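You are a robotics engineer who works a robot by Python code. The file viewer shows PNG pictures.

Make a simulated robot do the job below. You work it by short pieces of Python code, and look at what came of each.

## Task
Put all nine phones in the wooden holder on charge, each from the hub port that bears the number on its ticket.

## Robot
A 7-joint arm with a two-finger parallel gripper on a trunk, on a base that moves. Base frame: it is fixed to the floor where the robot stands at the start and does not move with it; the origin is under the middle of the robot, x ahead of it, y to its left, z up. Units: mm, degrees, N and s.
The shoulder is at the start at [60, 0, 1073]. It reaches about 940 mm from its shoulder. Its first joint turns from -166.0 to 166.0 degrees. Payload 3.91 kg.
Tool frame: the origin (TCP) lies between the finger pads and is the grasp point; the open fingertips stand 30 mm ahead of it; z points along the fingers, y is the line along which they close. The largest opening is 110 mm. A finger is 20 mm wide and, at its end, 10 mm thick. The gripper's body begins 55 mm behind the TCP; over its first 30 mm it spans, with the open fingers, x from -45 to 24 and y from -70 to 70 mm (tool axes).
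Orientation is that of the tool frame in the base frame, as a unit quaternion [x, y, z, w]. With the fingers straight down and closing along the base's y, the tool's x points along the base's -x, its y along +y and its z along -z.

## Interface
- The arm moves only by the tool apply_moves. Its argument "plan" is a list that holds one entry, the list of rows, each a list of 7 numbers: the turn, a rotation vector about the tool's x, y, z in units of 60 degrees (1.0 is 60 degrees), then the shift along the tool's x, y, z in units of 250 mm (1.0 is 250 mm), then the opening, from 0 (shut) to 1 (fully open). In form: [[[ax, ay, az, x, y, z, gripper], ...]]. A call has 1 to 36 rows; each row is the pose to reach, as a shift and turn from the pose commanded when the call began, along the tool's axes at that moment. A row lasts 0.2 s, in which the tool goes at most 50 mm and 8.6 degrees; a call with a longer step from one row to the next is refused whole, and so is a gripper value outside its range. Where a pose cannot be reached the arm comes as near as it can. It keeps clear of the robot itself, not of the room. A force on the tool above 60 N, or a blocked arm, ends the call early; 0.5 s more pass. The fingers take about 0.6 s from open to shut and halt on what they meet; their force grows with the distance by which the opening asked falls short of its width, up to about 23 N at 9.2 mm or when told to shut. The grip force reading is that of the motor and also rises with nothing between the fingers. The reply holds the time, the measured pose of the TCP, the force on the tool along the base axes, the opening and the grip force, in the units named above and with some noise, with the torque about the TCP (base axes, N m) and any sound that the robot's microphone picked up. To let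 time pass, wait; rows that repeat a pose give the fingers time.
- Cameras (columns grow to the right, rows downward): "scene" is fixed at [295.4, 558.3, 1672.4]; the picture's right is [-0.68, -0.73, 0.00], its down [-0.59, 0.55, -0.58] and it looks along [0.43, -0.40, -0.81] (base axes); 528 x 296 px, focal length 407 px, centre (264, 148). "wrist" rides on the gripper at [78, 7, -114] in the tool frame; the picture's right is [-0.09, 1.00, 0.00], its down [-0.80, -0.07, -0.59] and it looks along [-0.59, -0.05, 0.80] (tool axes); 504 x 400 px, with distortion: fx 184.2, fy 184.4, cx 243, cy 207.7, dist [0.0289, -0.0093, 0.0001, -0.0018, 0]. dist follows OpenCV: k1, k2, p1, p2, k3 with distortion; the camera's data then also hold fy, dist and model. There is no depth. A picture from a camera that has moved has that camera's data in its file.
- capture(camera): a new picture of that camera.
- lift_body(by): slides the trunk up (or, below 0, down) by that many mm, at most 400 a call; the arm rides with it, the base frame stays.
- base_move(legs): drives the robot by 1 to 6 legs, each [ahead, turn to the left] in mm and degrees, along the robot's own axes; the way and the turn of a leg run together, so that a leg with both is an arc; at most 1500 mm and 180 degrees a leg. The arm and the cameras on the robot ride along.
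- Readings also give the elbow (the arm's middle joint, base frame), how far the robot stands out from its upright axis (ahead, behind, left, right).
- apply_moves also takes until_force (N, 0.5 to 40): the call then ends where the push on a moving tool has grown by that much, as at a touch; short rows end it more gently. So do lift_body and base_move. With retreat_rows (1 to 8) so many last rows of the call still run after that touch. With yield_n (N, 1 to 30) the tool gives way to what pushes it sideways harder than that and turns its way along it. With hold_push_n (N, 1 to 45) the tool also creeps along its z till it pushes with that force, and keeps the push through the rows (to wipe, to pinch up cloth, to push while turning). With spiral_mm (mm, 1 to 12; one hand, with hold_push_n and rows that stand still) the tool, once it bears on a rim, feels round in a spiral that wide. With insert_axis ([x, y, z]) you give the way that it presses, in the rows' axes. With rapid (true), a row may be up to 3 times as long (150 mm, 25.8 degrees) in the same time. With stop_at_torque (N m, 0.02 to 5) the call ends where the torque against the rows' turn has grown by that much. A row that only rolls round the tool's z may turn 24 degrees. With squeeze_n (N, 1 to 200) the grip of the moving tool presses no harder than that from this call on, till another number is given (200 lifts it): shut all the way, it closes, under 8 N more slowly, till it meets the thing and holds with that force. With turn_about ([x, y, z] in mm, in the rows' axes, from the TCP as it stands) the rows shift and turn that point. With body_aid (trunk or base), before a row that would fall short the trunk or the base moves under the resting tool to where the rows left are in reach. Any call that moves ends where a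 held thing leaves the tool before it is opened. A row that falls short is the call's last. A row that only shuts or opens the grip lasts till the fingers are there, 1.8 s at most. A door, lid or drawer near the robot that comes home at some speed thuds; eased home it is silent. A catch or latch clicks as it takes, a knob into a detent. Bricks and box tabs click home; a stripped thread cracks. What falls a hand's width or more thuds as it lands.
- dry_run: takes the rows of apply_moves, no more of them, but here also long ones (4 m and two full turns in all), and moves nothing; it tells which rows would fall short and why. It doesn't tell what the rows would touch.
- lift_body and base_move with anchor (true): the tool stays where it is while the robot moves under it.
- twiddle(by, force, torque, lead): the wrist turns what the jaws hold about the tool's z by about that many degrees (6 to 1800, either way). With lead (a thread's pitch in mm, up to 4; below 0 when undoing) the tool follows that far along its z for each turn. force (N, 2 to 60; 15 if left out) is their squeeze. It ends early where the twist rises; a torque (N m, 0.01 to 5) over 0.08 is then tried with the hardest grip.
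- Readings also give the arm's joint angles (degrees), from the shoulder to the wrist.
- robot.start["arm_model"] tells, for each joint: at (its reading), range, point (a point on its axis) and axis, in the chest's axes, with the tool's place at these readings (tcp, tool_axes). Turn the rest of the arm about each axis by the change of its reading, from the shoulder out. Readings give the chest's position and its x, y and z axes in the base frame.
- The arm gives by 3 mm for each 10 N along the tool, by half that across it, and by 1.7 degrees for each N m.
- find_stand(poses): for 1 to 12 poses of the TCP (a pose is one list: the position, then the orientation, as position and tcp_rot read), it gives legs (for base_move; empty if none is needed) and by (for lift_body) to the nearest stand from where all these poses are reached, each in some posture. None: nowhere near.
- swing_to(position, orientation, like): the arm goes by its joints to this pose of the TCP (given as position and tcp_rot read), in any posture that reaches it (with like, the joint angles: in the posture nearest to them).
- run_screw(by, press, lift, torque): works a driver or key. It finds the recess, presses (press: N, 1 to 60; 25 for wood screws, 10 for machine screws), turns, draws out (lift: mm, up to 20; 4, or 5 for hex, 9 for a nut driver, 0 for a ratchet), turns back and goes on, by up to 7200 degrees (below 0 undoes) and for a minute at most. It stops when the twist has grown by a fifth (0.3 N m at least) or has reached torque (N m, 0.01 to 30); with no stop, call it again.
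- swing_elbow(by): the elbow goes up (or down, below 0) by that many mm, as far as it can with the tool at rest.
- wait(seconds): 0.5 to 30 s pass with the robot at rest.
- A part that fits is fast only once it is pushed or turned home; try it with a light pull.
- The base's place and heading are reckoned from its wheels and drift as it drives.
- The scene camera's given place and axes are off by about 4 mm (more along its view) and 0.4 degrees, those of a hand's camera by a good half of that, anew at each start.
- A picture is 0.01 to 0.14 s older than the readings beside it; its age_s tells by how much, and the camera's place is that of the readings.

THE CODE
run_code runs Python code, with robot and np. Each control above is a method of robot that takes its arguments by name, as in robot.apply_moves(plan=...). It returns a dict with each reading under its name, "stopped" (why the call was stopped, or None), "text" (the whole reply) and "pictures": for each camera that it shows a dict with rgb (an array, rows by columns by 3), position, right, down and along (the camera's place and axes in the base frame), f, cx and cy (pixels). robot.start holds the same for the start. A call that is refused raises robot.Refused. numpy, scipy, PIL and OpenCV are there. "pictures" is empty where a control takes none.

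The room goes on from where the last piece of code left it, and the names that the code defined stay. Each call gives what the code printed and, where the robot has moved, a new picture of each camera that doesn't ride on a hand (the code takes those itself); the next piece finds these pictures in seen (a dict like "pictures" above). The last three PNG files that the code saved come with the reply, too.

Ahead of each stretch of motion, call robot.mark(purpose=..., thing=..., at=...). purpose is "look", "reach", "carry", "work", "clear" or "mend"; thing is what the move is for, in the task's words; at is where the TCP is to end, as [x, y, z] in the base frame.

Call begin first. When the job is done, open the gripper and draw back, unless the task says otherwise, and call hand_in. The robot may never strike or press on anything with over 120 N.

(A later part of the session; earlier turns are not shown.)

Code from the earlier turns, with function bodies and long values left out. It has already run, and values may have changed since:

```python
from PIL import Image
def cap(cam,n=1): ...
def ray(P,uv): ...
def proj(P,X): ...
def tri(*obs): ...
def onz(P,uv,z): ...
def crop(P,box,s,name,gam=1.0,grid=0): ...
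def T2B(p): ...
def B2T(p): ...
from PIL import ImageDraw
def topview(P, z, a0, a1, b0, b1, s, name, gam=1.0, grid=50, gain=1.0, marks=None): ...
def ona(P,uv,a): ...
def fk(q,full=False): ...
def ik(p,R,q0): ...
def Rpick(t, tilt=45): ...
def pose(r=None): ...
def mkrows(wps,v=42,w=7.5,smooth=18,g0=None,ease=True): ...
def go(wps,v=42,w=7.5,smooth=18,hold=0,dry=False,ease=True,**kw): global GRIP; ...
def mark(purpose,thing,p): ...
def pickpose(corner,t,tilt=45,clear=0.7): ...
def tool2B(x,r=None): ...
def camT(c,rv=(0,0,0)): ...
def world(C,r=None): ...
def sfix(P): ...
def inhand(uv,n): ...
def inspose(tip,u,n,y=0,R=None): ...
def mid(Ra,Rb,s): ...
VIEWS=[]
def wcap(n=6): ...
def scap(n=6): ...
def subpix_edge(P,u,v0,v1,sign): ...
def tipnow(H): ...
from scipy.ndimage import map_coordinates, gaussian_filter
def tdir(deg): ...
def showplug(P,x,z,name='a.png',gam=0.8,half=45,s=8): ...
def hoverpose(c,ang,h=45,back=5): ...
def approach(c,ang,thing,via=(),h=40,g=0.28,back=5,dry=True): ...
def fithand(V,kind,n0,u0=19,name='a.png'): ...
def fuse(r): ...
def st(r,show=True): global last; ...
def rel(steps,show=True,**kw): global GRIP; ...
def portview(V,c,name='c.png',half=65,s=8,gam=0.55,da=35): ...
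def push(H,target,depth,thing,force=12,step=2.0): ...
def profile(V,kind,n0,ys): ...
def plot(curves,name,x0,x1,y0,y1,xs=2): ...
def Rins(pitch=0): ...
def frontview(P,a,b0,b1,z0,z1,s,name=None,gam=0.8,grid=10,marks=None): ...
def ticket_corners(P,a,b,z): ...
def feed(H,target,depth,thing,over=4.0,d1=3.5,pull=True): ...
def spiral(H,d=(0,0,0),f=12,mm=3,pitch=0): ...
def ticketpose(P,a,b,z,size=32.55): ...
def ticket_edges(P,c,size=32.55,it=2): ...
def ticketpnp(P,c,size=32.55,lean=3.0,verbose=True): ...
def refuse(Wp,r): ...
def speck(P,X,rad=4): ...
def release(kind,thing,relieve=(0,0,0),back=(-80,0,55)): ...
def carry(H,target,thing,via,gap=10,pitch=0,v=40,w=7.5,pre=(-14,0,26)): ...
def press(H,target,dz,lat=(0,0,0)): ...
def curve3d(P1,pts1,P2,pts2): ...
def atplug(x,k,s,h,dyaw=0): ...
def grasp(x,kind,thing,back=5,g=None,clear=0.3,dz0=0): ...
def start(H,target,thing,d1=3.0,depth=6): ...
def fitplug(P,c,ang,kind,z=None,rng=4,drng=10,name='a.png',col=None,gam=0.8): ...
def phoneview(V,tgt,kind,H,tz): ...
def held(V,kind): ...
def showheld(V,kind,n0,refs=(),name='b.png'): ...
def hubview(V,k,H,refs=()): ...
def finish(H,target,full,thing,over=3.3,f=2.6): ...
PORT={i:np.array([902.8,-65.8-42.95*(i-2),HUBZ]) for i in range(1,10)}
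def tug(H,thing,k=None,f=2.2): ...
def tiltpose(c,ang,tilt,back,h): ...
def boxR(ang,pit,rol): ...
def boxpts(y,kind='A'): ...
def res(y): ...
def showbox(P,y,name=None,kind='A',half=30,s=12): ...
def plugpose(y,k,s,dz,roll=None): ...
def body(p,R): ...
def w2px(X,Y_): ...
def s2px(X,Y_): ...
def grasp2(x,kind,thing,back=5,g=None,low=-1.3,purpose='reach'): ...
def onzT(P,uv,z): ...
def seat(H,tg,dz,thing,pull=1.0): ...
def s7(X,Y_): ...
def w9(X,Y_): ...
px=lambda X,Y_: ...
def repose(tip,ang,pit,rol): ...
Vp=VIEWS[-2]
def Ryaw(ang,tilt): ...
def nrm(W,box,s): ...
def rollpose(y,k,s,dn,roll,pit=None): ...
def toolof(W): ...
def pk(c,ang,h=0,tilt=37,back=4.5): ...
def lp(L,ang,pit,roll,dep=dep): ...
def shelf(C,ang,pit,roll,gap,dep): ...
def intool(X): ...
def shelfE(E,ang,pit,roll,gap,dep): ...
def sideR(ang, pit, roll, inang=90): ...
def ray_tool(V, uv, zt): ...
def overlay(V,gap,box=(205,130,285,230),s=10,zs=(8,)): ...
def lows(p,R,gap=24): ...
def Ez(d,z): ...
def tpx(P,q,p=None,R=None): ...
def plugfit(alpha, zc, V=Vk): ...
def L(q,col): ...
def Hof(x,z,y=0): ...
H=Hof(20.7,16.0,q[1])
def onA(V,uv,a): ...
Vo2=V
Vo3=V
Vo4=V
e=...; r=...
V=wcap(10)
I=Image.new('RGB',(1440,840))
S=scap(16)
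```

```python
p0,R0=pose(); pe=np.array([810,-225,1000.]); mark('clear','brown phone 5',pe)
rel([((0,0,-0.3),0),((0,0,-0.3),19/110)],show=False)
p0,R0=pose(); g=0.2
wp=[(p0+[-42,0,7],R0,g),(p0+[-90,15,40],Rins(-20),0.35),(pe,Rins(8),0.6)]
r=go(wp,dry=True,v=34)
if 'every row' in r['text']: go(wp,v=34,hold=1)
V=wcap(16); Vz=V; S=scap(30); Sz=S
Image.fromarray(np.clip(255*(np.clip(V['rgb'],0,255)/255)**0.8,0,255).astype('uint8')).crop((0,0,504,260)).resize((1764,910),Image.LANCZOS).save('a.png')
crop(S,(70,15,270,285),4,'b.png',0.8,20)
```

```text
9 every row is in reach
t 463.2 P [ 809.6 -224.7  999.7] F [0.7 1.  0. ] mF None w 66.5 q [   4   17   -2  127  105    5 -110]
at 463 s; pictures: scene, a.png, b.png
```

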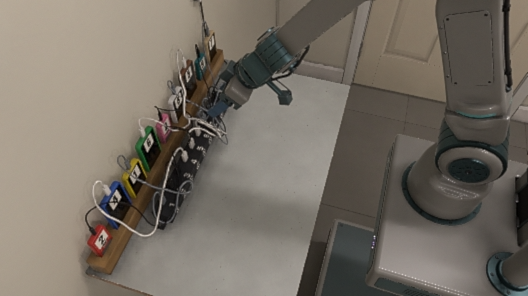

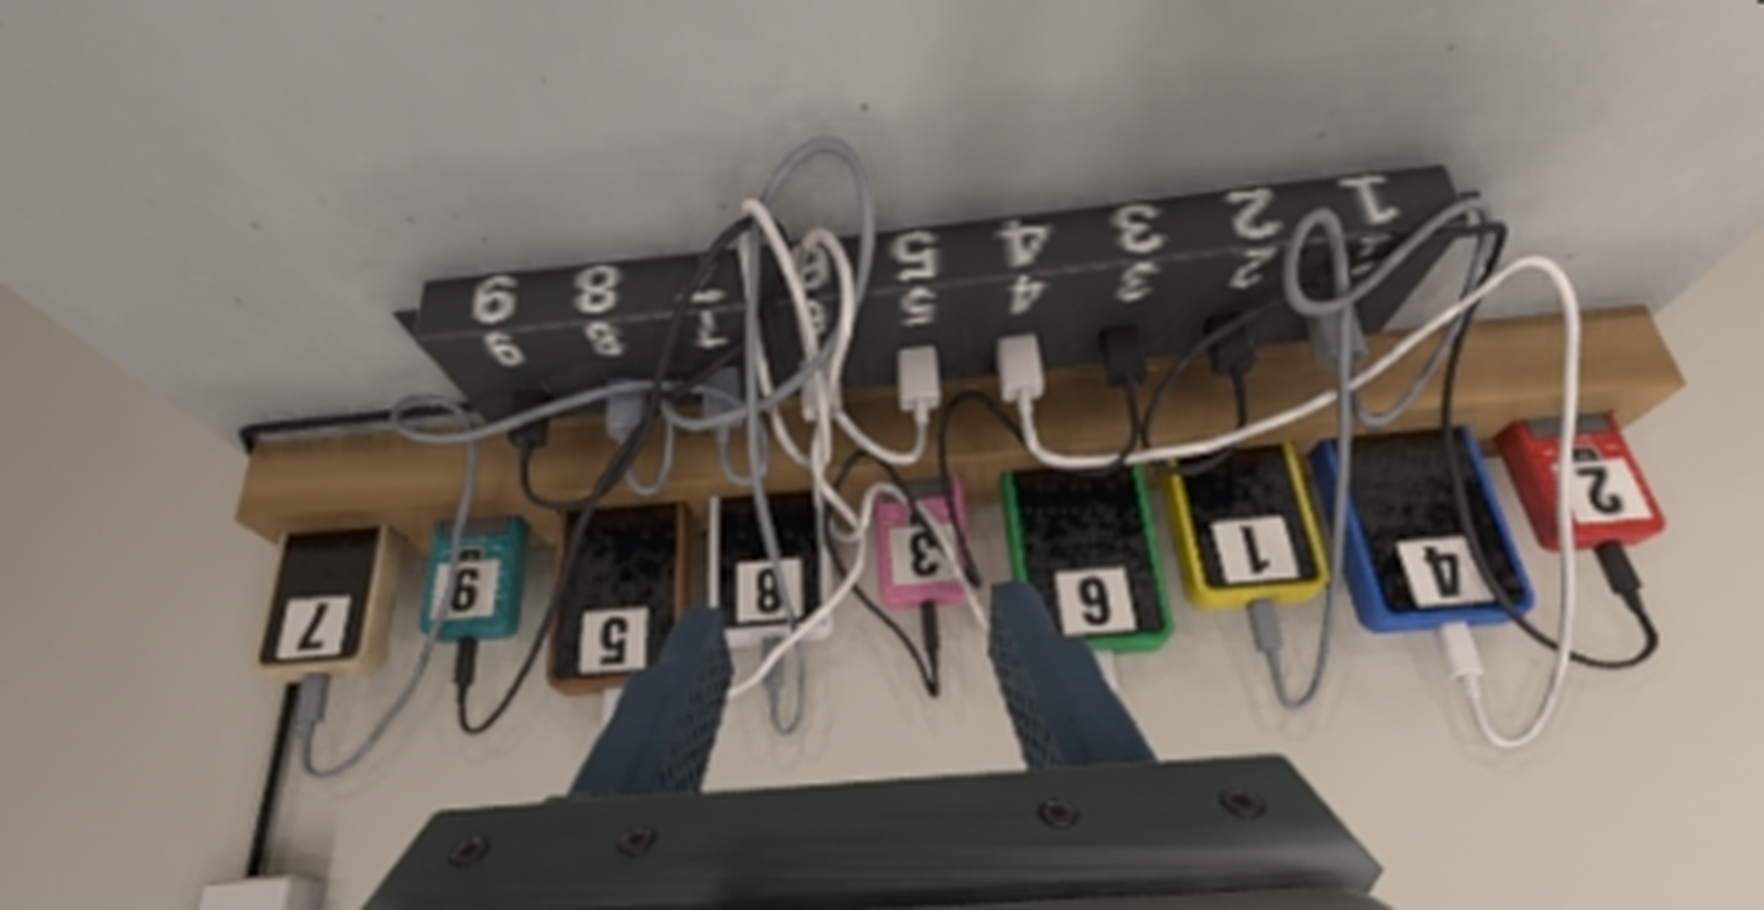

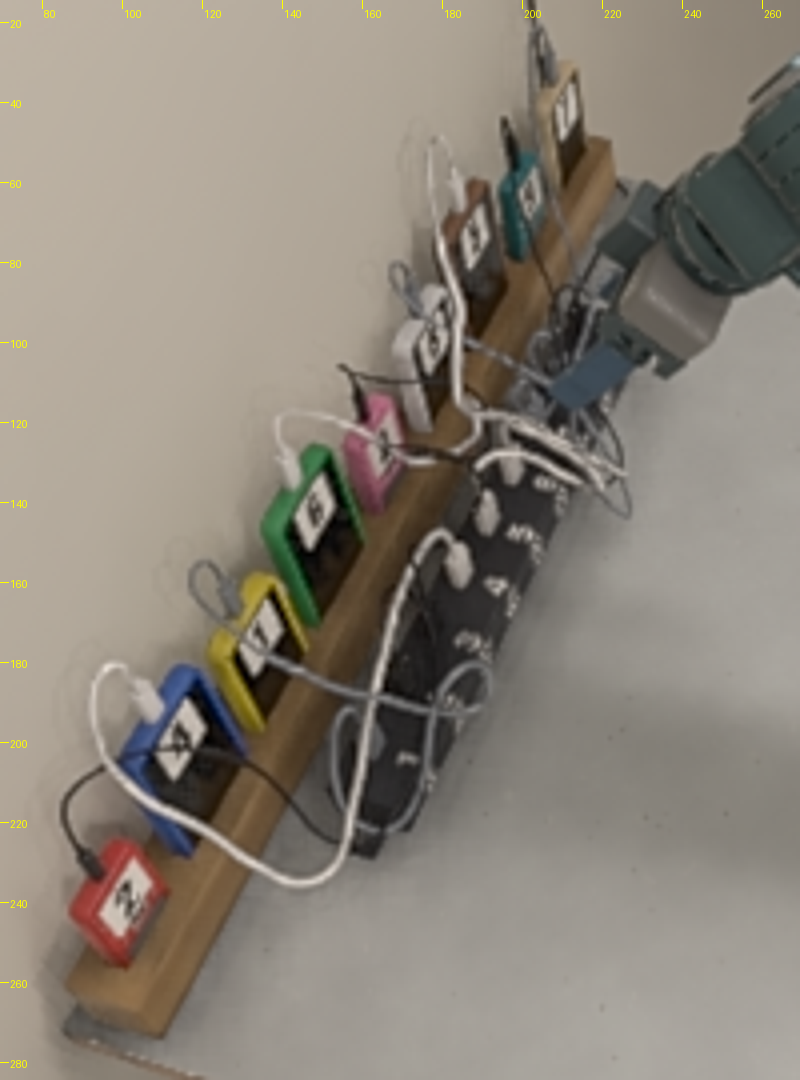

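```python
V=wcap(60); Vz=V
def big(V,box,s,gam=0.7,rot=True):
    a=np.clip(V['rgb'][box[1]:box[3],box[0]:box[2]],0,255)/255
    a=a+0.9*(a-gaussian_filter(a,(1.0,1.0,0))); a=np.clip(a,0,1)**gam
    I=Image.fromarray((a*255).astype('uint8')).resize(((box[2]-box[0])*s,(box[3]-box[1])*s),Image.LANCZOS)
    return I.rotate(180) if rot else I
big(V,(170,35,300,215),7).save('a.png')
S=scap(60); Sz=S; big(S,(160,85,235,155),14,rot=False).save('b.png')
big(V,(110,50,440,150),5,gam=0.55).save('c.png')
```

```text
at 463 s; pictures: a.png, b.png, c.png
```

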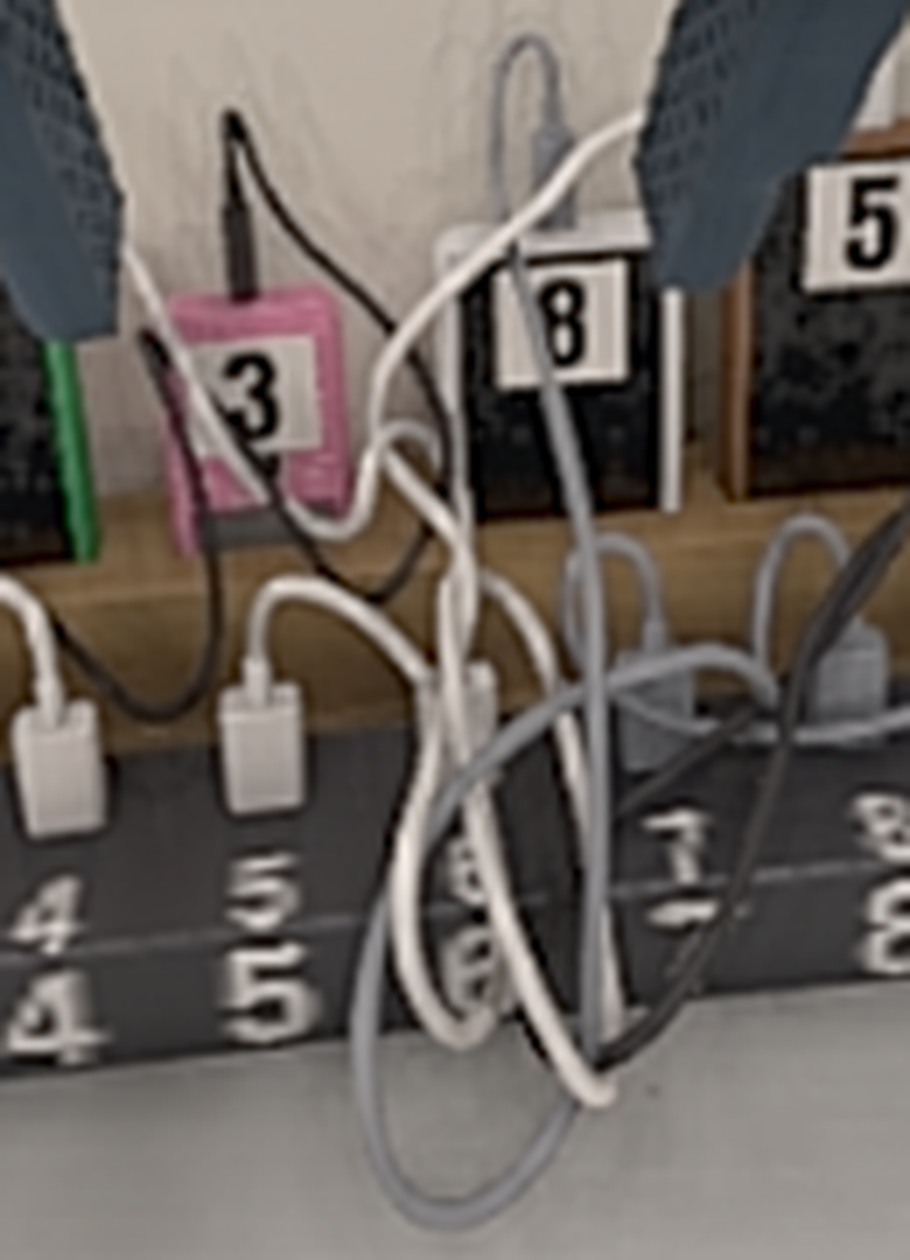

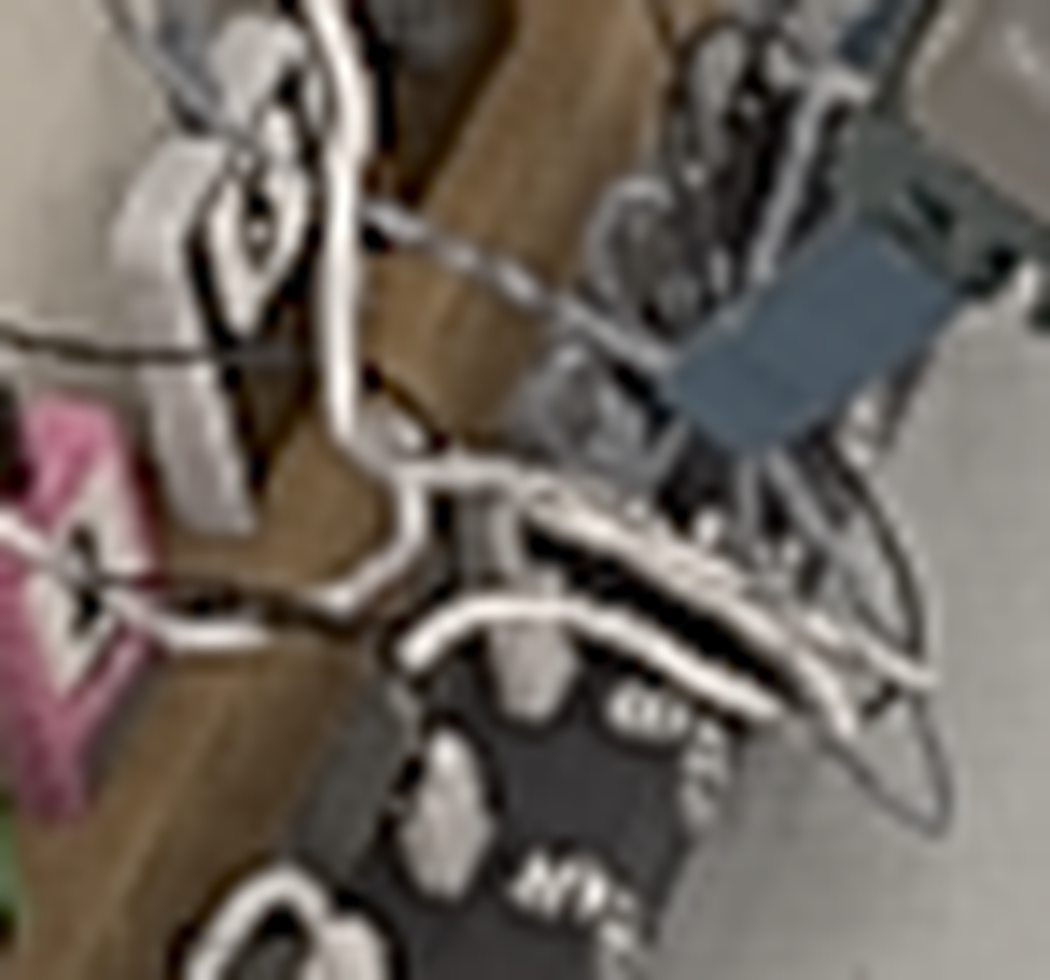

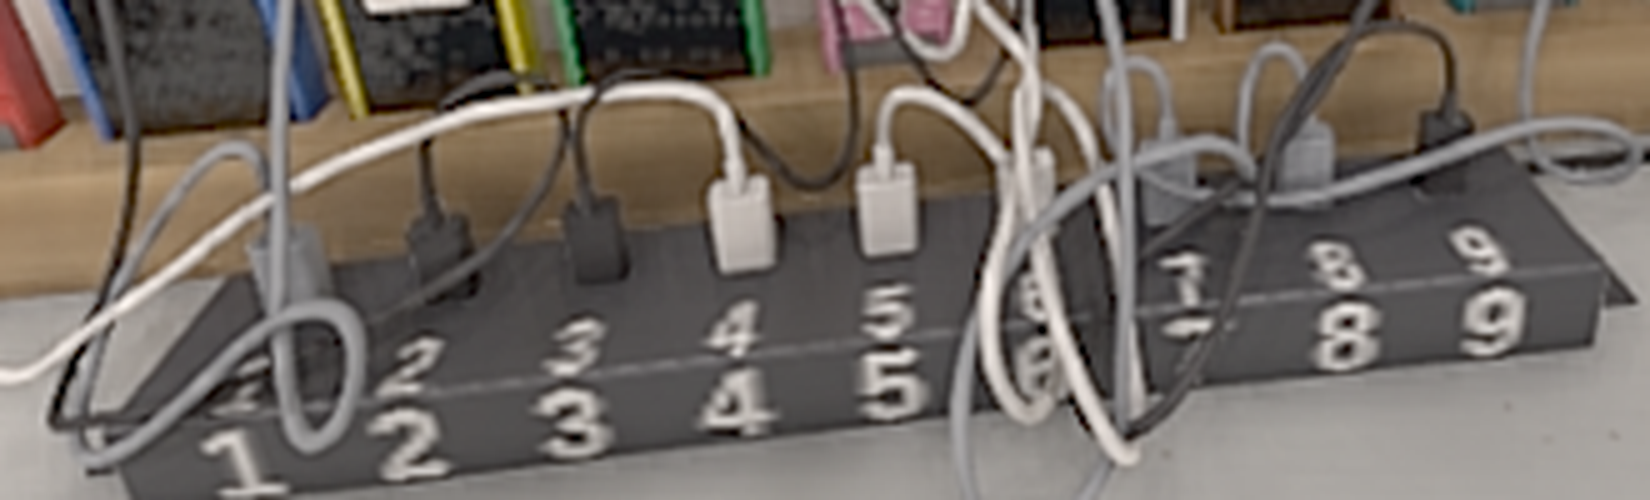

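```python
I=Image.new('RGB',(1700,1100))
I.paste(big(VIEWS[139],(240,0,390,170),6,gam=0.75),(0,0))
I.paste(big(Vp,(220,55,330,190),7,gam=0.75),(910,0))
I.save('a.png')
print([(i,B2T(VIEWS[i]['position']).round().tolist()) for i in range(107,137)])
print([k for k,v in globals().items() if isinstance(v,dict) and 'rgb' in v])
```

```text
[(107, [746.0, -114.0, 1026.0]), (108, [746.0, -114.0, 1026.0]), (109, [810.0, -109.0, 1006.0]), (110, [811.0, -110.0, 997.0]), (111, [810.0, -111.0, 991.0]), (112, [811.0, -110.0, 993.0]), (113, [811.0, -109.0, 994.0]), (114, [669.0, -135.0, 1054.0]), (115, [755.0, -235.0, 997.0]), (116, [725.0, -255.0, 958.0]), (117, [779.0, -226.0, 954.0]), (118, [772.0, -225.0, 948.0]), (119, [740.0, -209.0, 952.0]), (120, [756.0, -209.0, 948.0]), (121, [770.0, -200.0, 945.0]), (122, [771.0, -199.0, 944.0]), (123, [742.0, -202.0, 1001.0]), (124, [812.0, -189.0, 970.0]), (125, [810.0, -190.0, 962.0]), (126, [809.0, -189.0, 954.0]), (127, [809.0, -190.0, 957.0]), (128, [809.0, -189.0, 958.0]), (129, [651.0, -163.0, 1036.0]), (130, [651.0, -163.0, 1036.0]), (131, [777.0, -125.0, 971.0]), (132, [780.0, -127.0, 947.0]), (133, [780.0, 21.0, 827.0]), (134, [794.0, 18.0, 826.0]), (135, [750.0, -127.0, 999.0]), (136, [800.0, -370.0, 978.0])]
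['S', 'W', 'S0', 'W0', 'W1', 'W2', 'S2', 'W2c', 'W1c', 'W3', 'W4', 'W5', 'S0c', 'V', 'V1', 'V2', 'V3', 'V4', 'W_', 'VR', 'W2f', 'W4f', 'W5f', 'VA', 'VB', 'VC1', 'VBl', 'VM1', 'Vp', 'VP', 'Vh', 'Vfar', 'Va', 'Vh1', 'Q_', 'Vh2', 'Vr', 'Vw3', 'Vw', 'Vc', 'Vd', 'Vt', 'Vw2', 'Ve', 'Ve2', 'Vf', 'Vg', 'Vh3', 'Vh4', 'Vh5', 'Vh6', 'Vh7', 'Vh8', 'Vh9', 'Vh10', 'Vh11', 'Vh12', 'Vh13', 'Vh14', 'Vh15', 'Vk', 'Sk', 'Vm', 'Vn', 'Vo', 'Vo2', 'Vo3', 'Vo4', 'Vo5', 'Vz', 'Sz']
at 463 s; pictures: a.png
```

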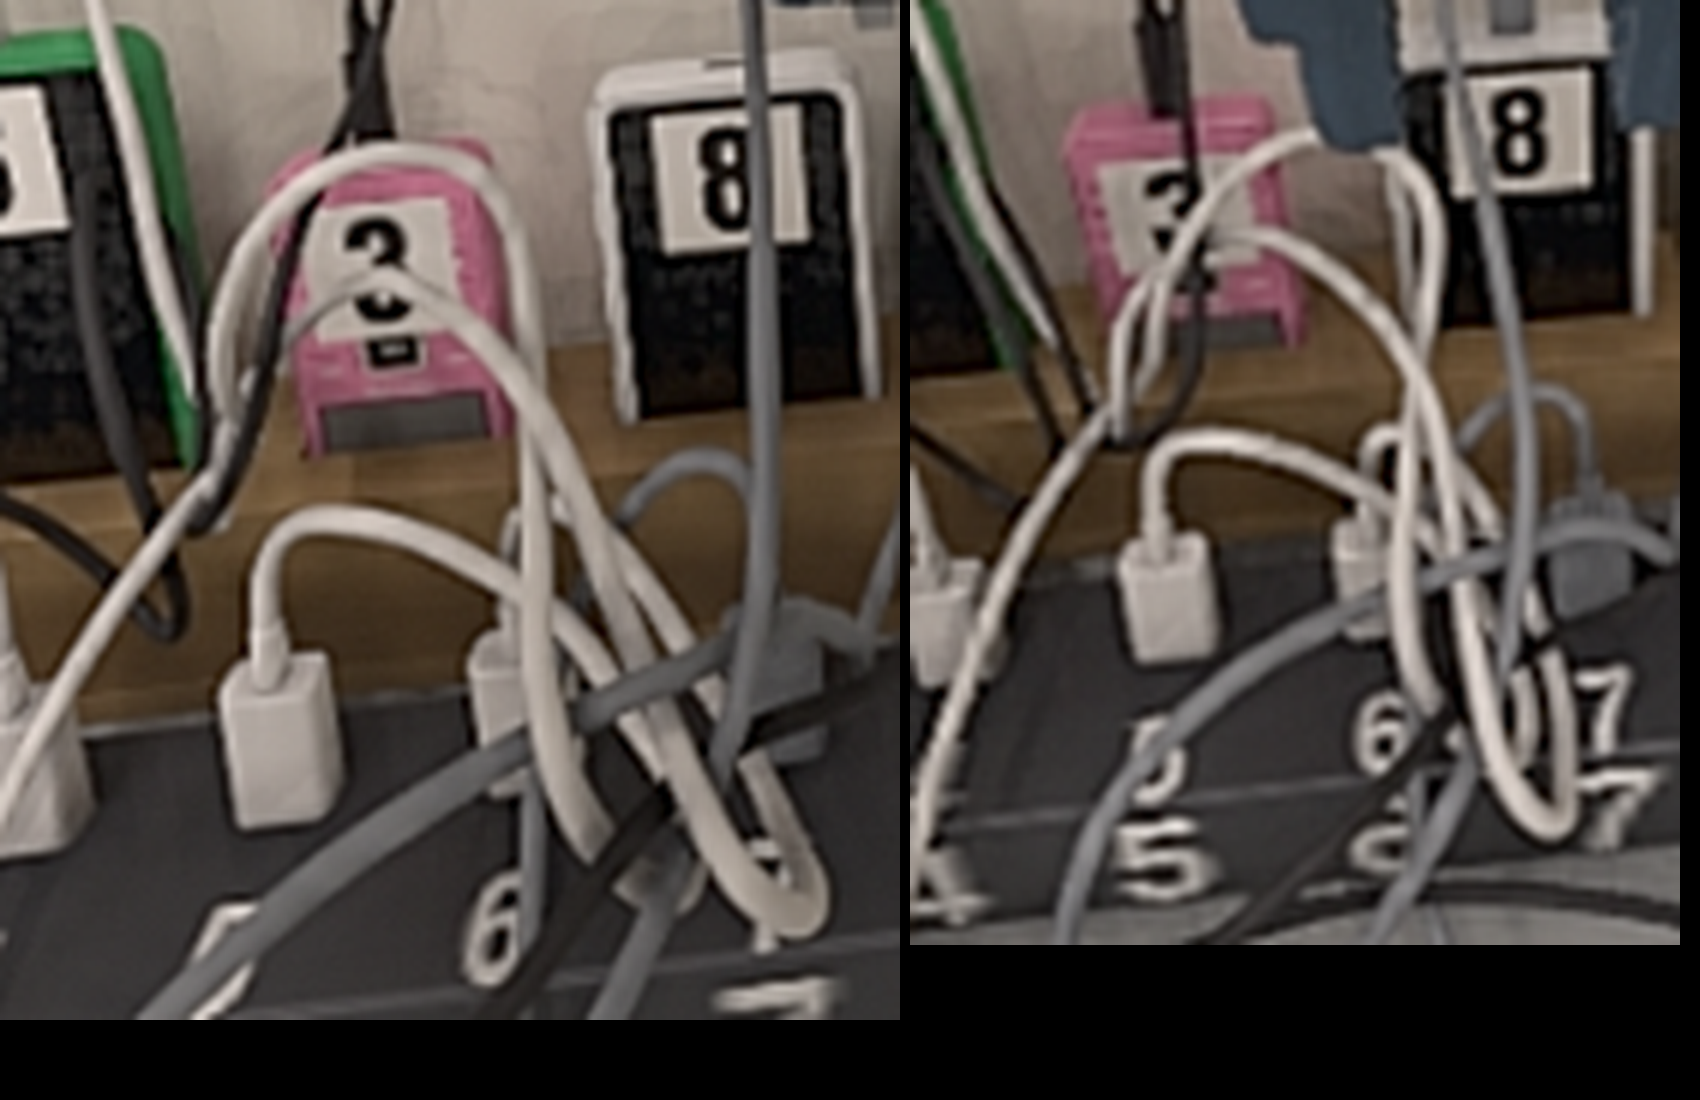

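```python
I=Image.new('RGB',(1800,1300))
for j,i in enumerate([103,104,114,129]):
    Wv=VIEWS[i]; uv=proj(Wv,T2B(np.array([[850,-215,840.]])))[0].astype(int); print(i,B2T(Wv['position']).round(),uv)
    x0=int(np.clip(uv[0]-90,0,324)); y0=int(np.clip(uv[1]-60,0,270))
    I.paste(big(Wv,(x0,y0,x0+180,y0+130),5,gam=0.8),((j%2)*900,(j//2)*650))
I.save('a.png')
```

```text
103 [ 743. -103.  876.] [ 72 193]
104 [ 656. -103.  976.] [161 166]
114 [ 669. -135. 1054.] [194 159]
129 [ 651. -163. 1036.] [214 158]
at 463 s; pictures: a.png
```

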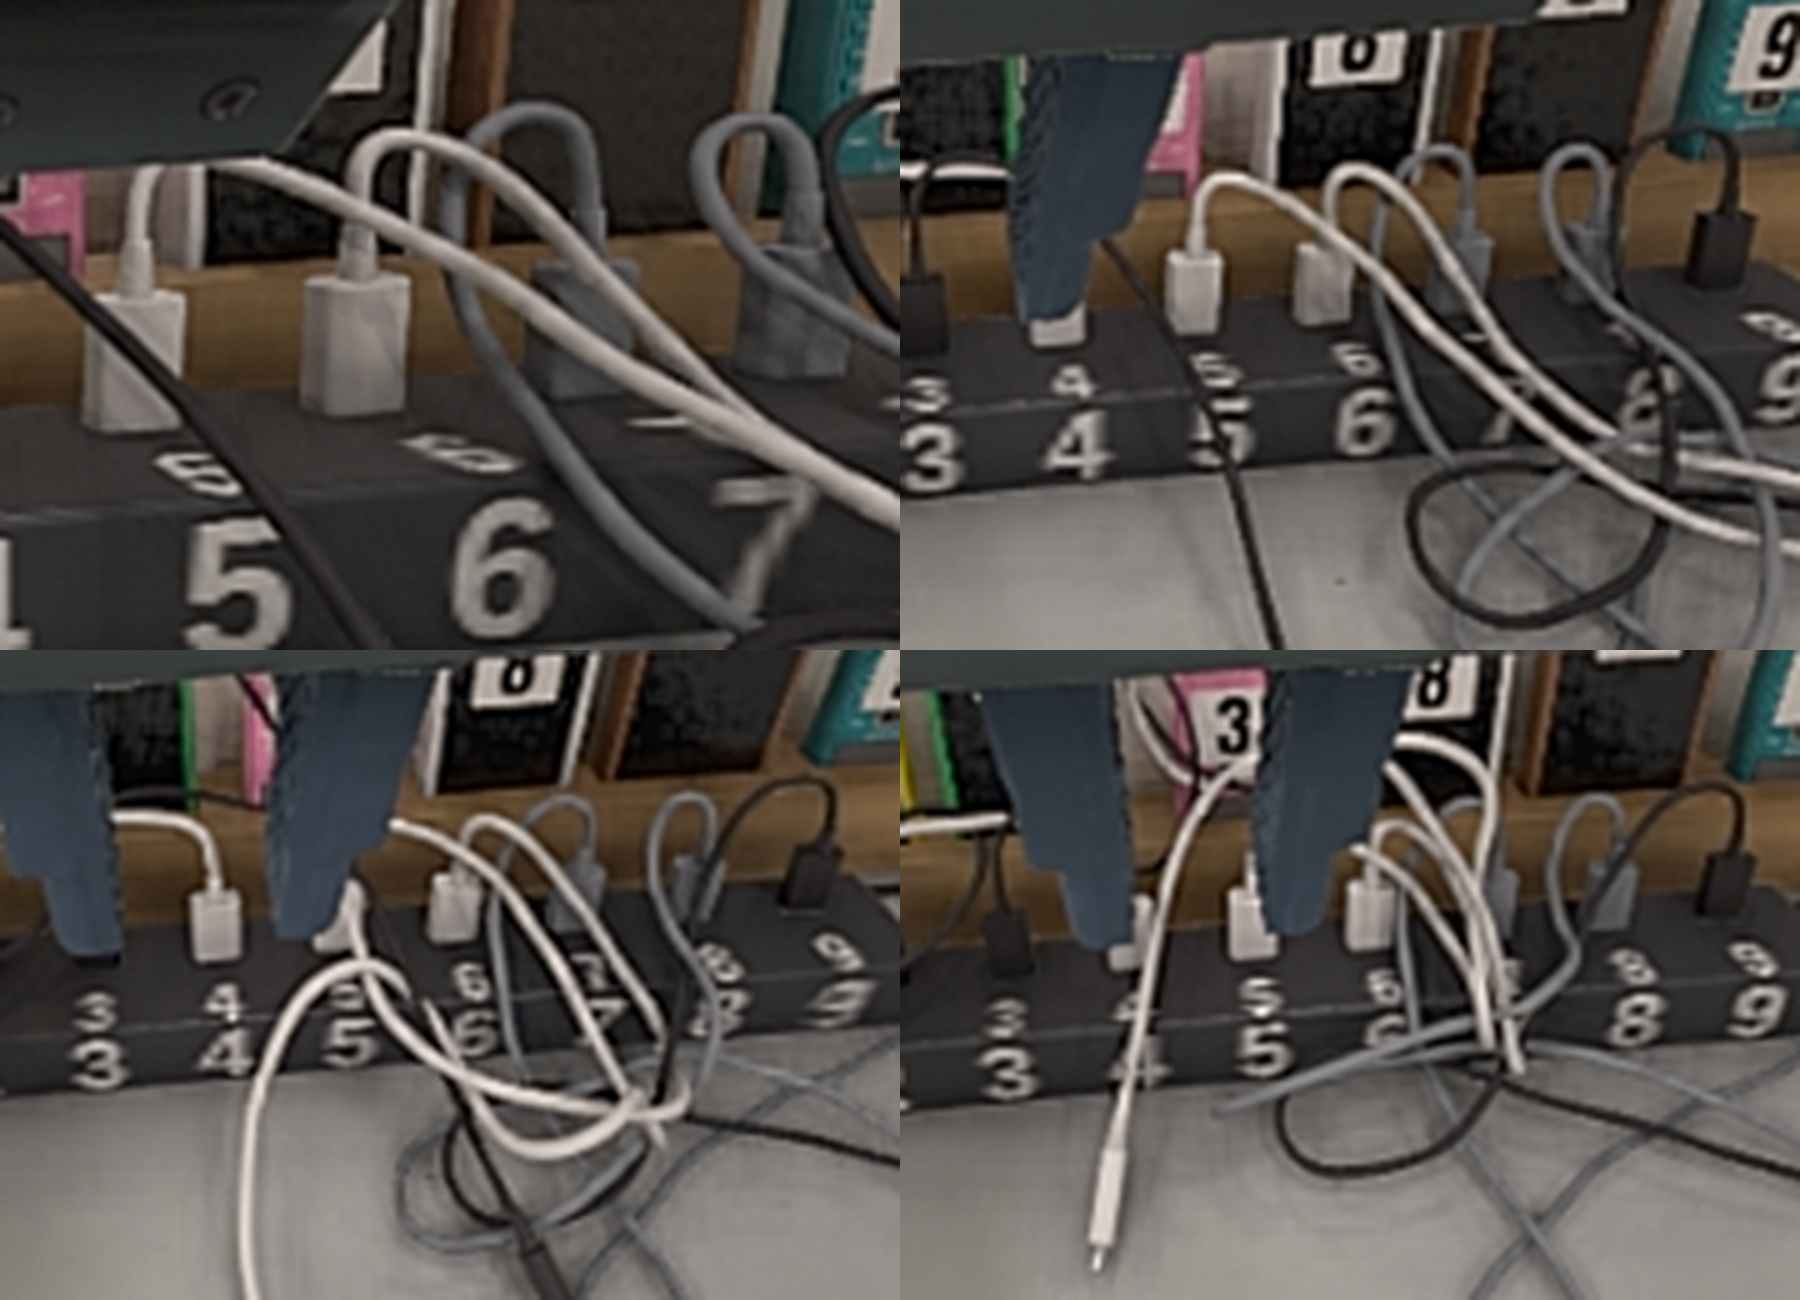

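```python
I=Image.new('RGB',(1800,1100))
ph=[('red',127,896),('blue',48,930),('yellow',-36,910),('green',-116,930),('pink',-195,896),('white',-273,910),('brown',-353,930),('teal',-432,896),('tan',-511,910)]
for j,(n,b,z) in enumerate(ph):
    uv=proj(Vz,T2B(np.array([[971,b,z+8.]])))[0].astype(int); x0=int(np.clip(uv[0]-20,0,464))
    I.paste(big(Vz,(x0,uv[1]-25,x0+40,uv[1]+25),5,gam=0.75),(j*200,0))
    uv=proj(Sz,T2B(np.array([[971,b,z+8.]])))[0].astype(int)
    I.paste(big(Sz,(uv[0]-12,uv[1]-15,uv[0]+13,uv[1]+15),8,gam=0.8,rot=False),(j*200,255))
S00=robot.start['pictures']['scene']
I.paste(big(S00,(60,10,360,296),2,gam=0.8,rot=False),(0,510)); I.paste(big(Sz,(60,10,360,296),2,gam=0.8,rot=False),(610,510))
I.save('a.png')
print(last['text'][:260])
```

```text
time_s: 463.2
position: [818.7, 191.2, 999.7]
tcp_rot: [-0.233, 0.919, 0.078, 0.308]
contact_force: [0.1, 1.2, 0.0]
wrist_torque: [0.01, 0.03, 0.0]
grip_width: 66.5
gripper_force: 0.1
joint angles: [3.8, 17.0, -2.3, 127.3, 104.9, 4.7, -109.9]
elbow: [487.8, 46
at 463 s; pictures: a.png
```

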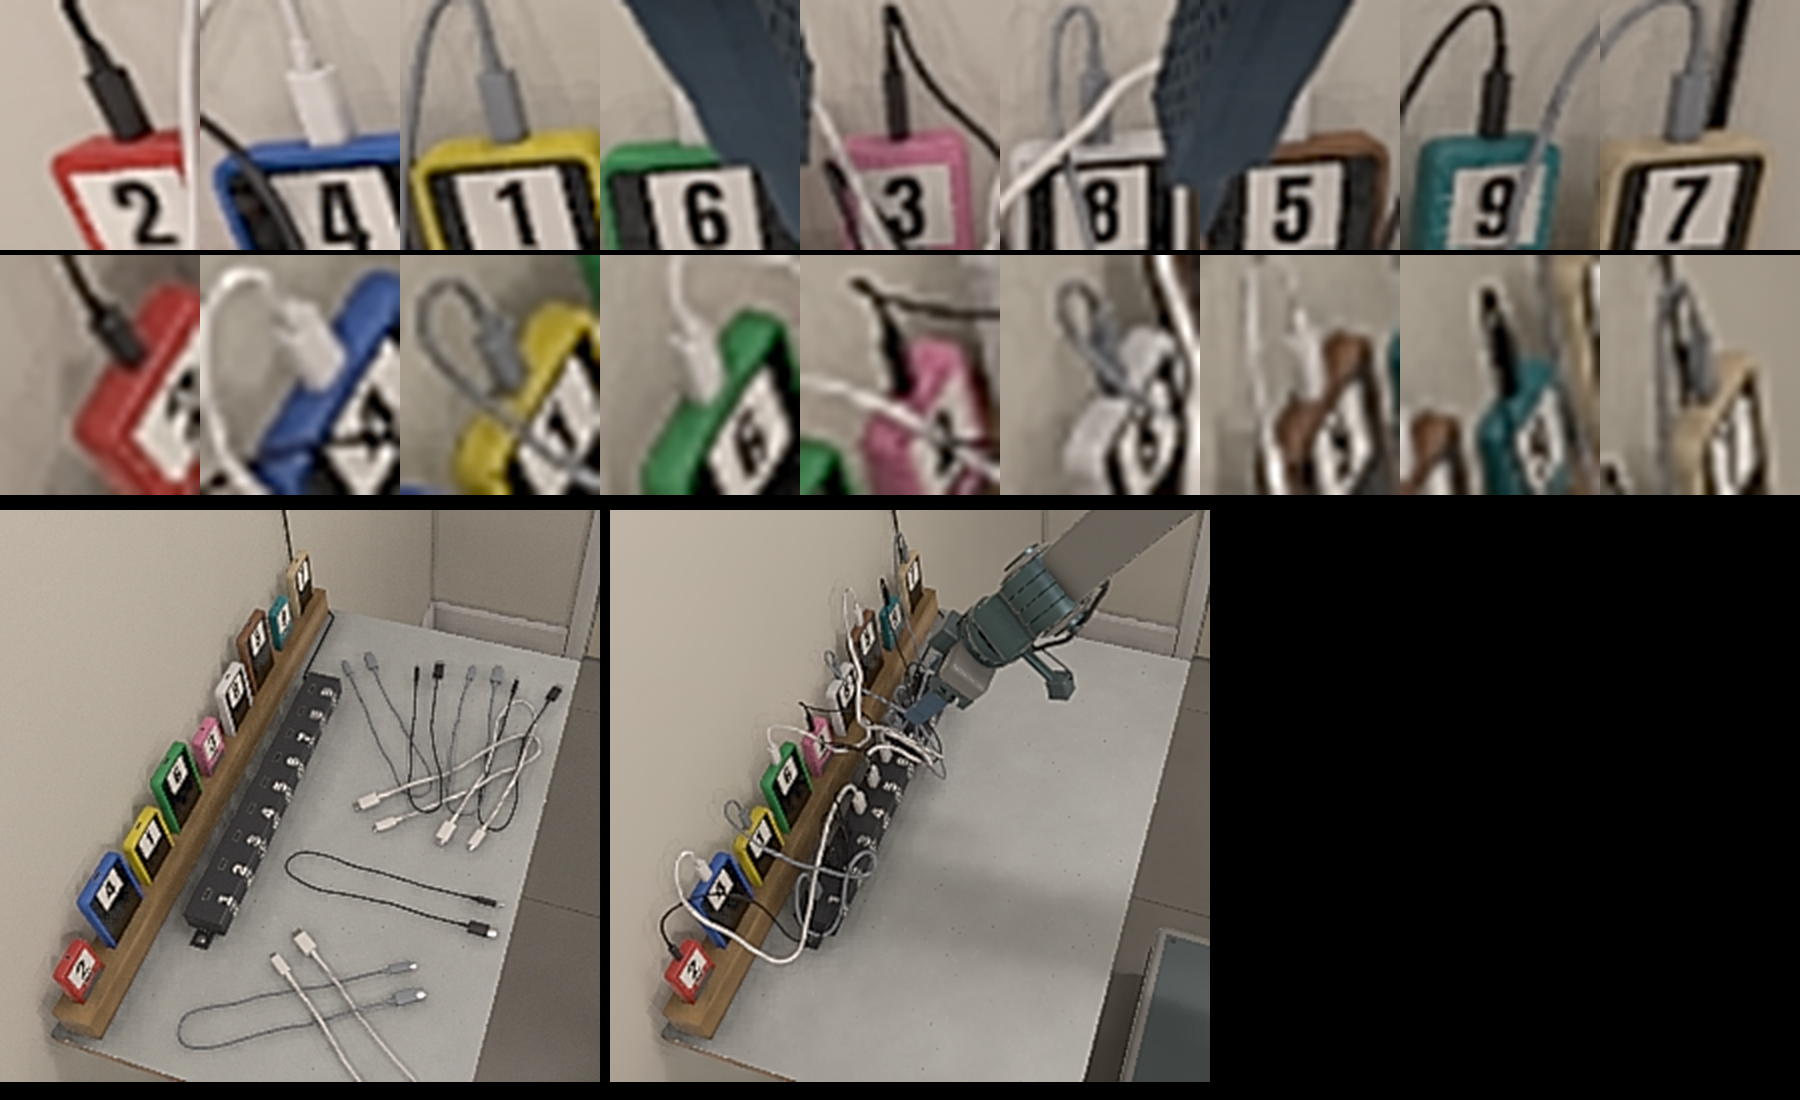

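```python
r=robot.wait(seconds=2); print([l for l in r['text'].split('\n') if 'heard' in l])
V=wcap(40)
I=Image.new('RGB',(1800,640))
for j in range(1,10):
    c=np.array(PORT[j]); uv=proj(V,T2B(np.array([c+[0,0,12]])))[0].astype(int); box=(uv[0]-12,uv[1]-20,uv[0]+13,uv[1]+20)
    J=crop(V,box,8,None,0.5); I.paste(J,((j-1)*200,0)); D=ImageDraw.Draw(J)
    q=(proj(V,T2B(np.array([c+[-3.75,s*7.5,z] for s,z in[(-1,0.3),(1,0.3),(1,24.7),(-1,24.7),(-1,0.3)]])))-box[:2]+.5)*8; D.line([tuple(k) for k in q],fill='red')
    I.paste(J,((j-1)*200,320))
I.rotate(180).save('a.png')
print('change since last picture',np.abs(V['rgb']/V['rgb'].mean()-Vz['rgb']/Vz['rgb'].mean()).max().round(2))
```

```text
[]
change since last picture 0.4
at 465 s; pictures: scene, a.png
```

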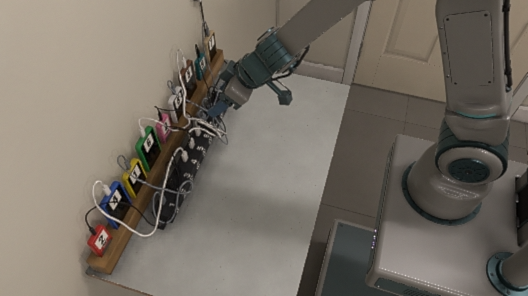

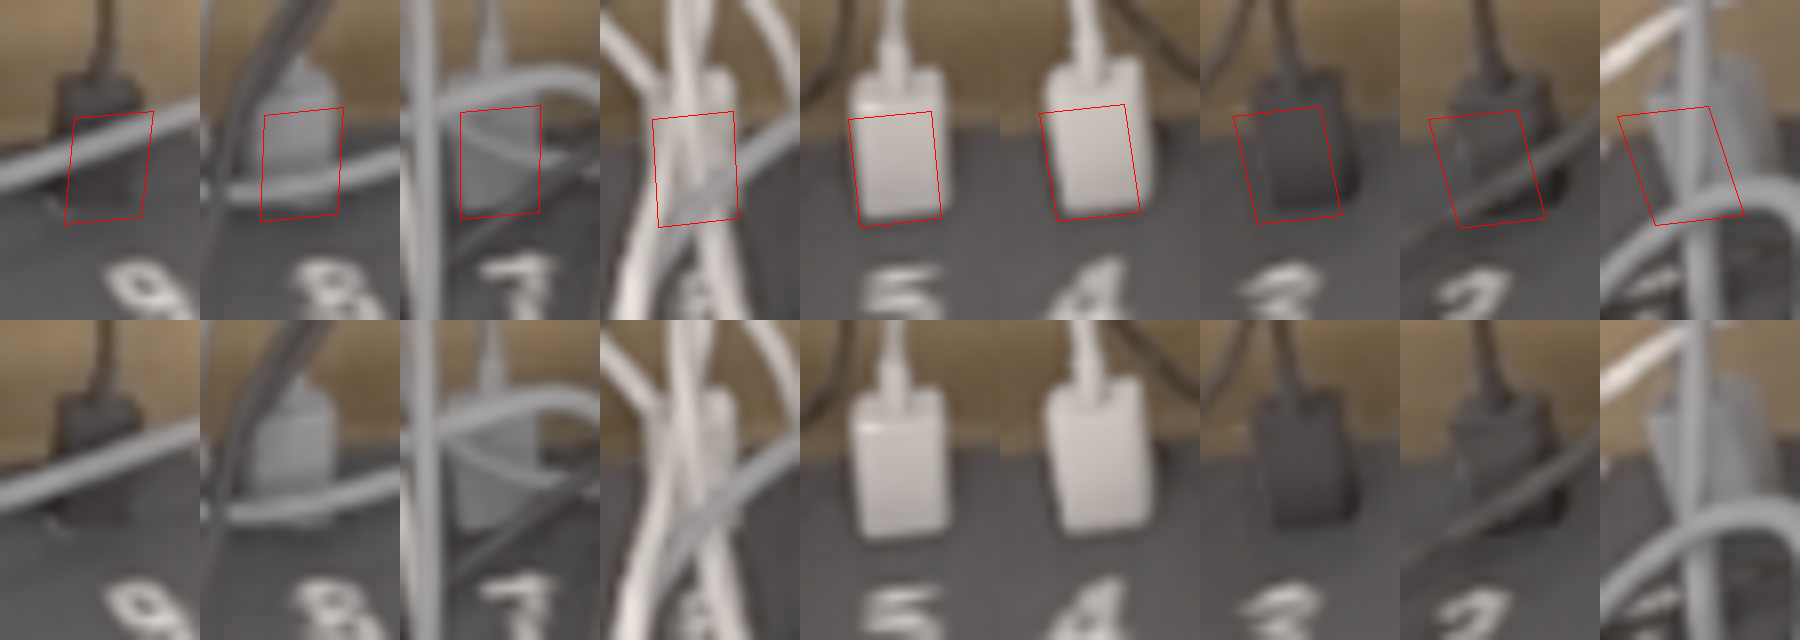

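Request:
hand_in()

```text
Handed in.
```

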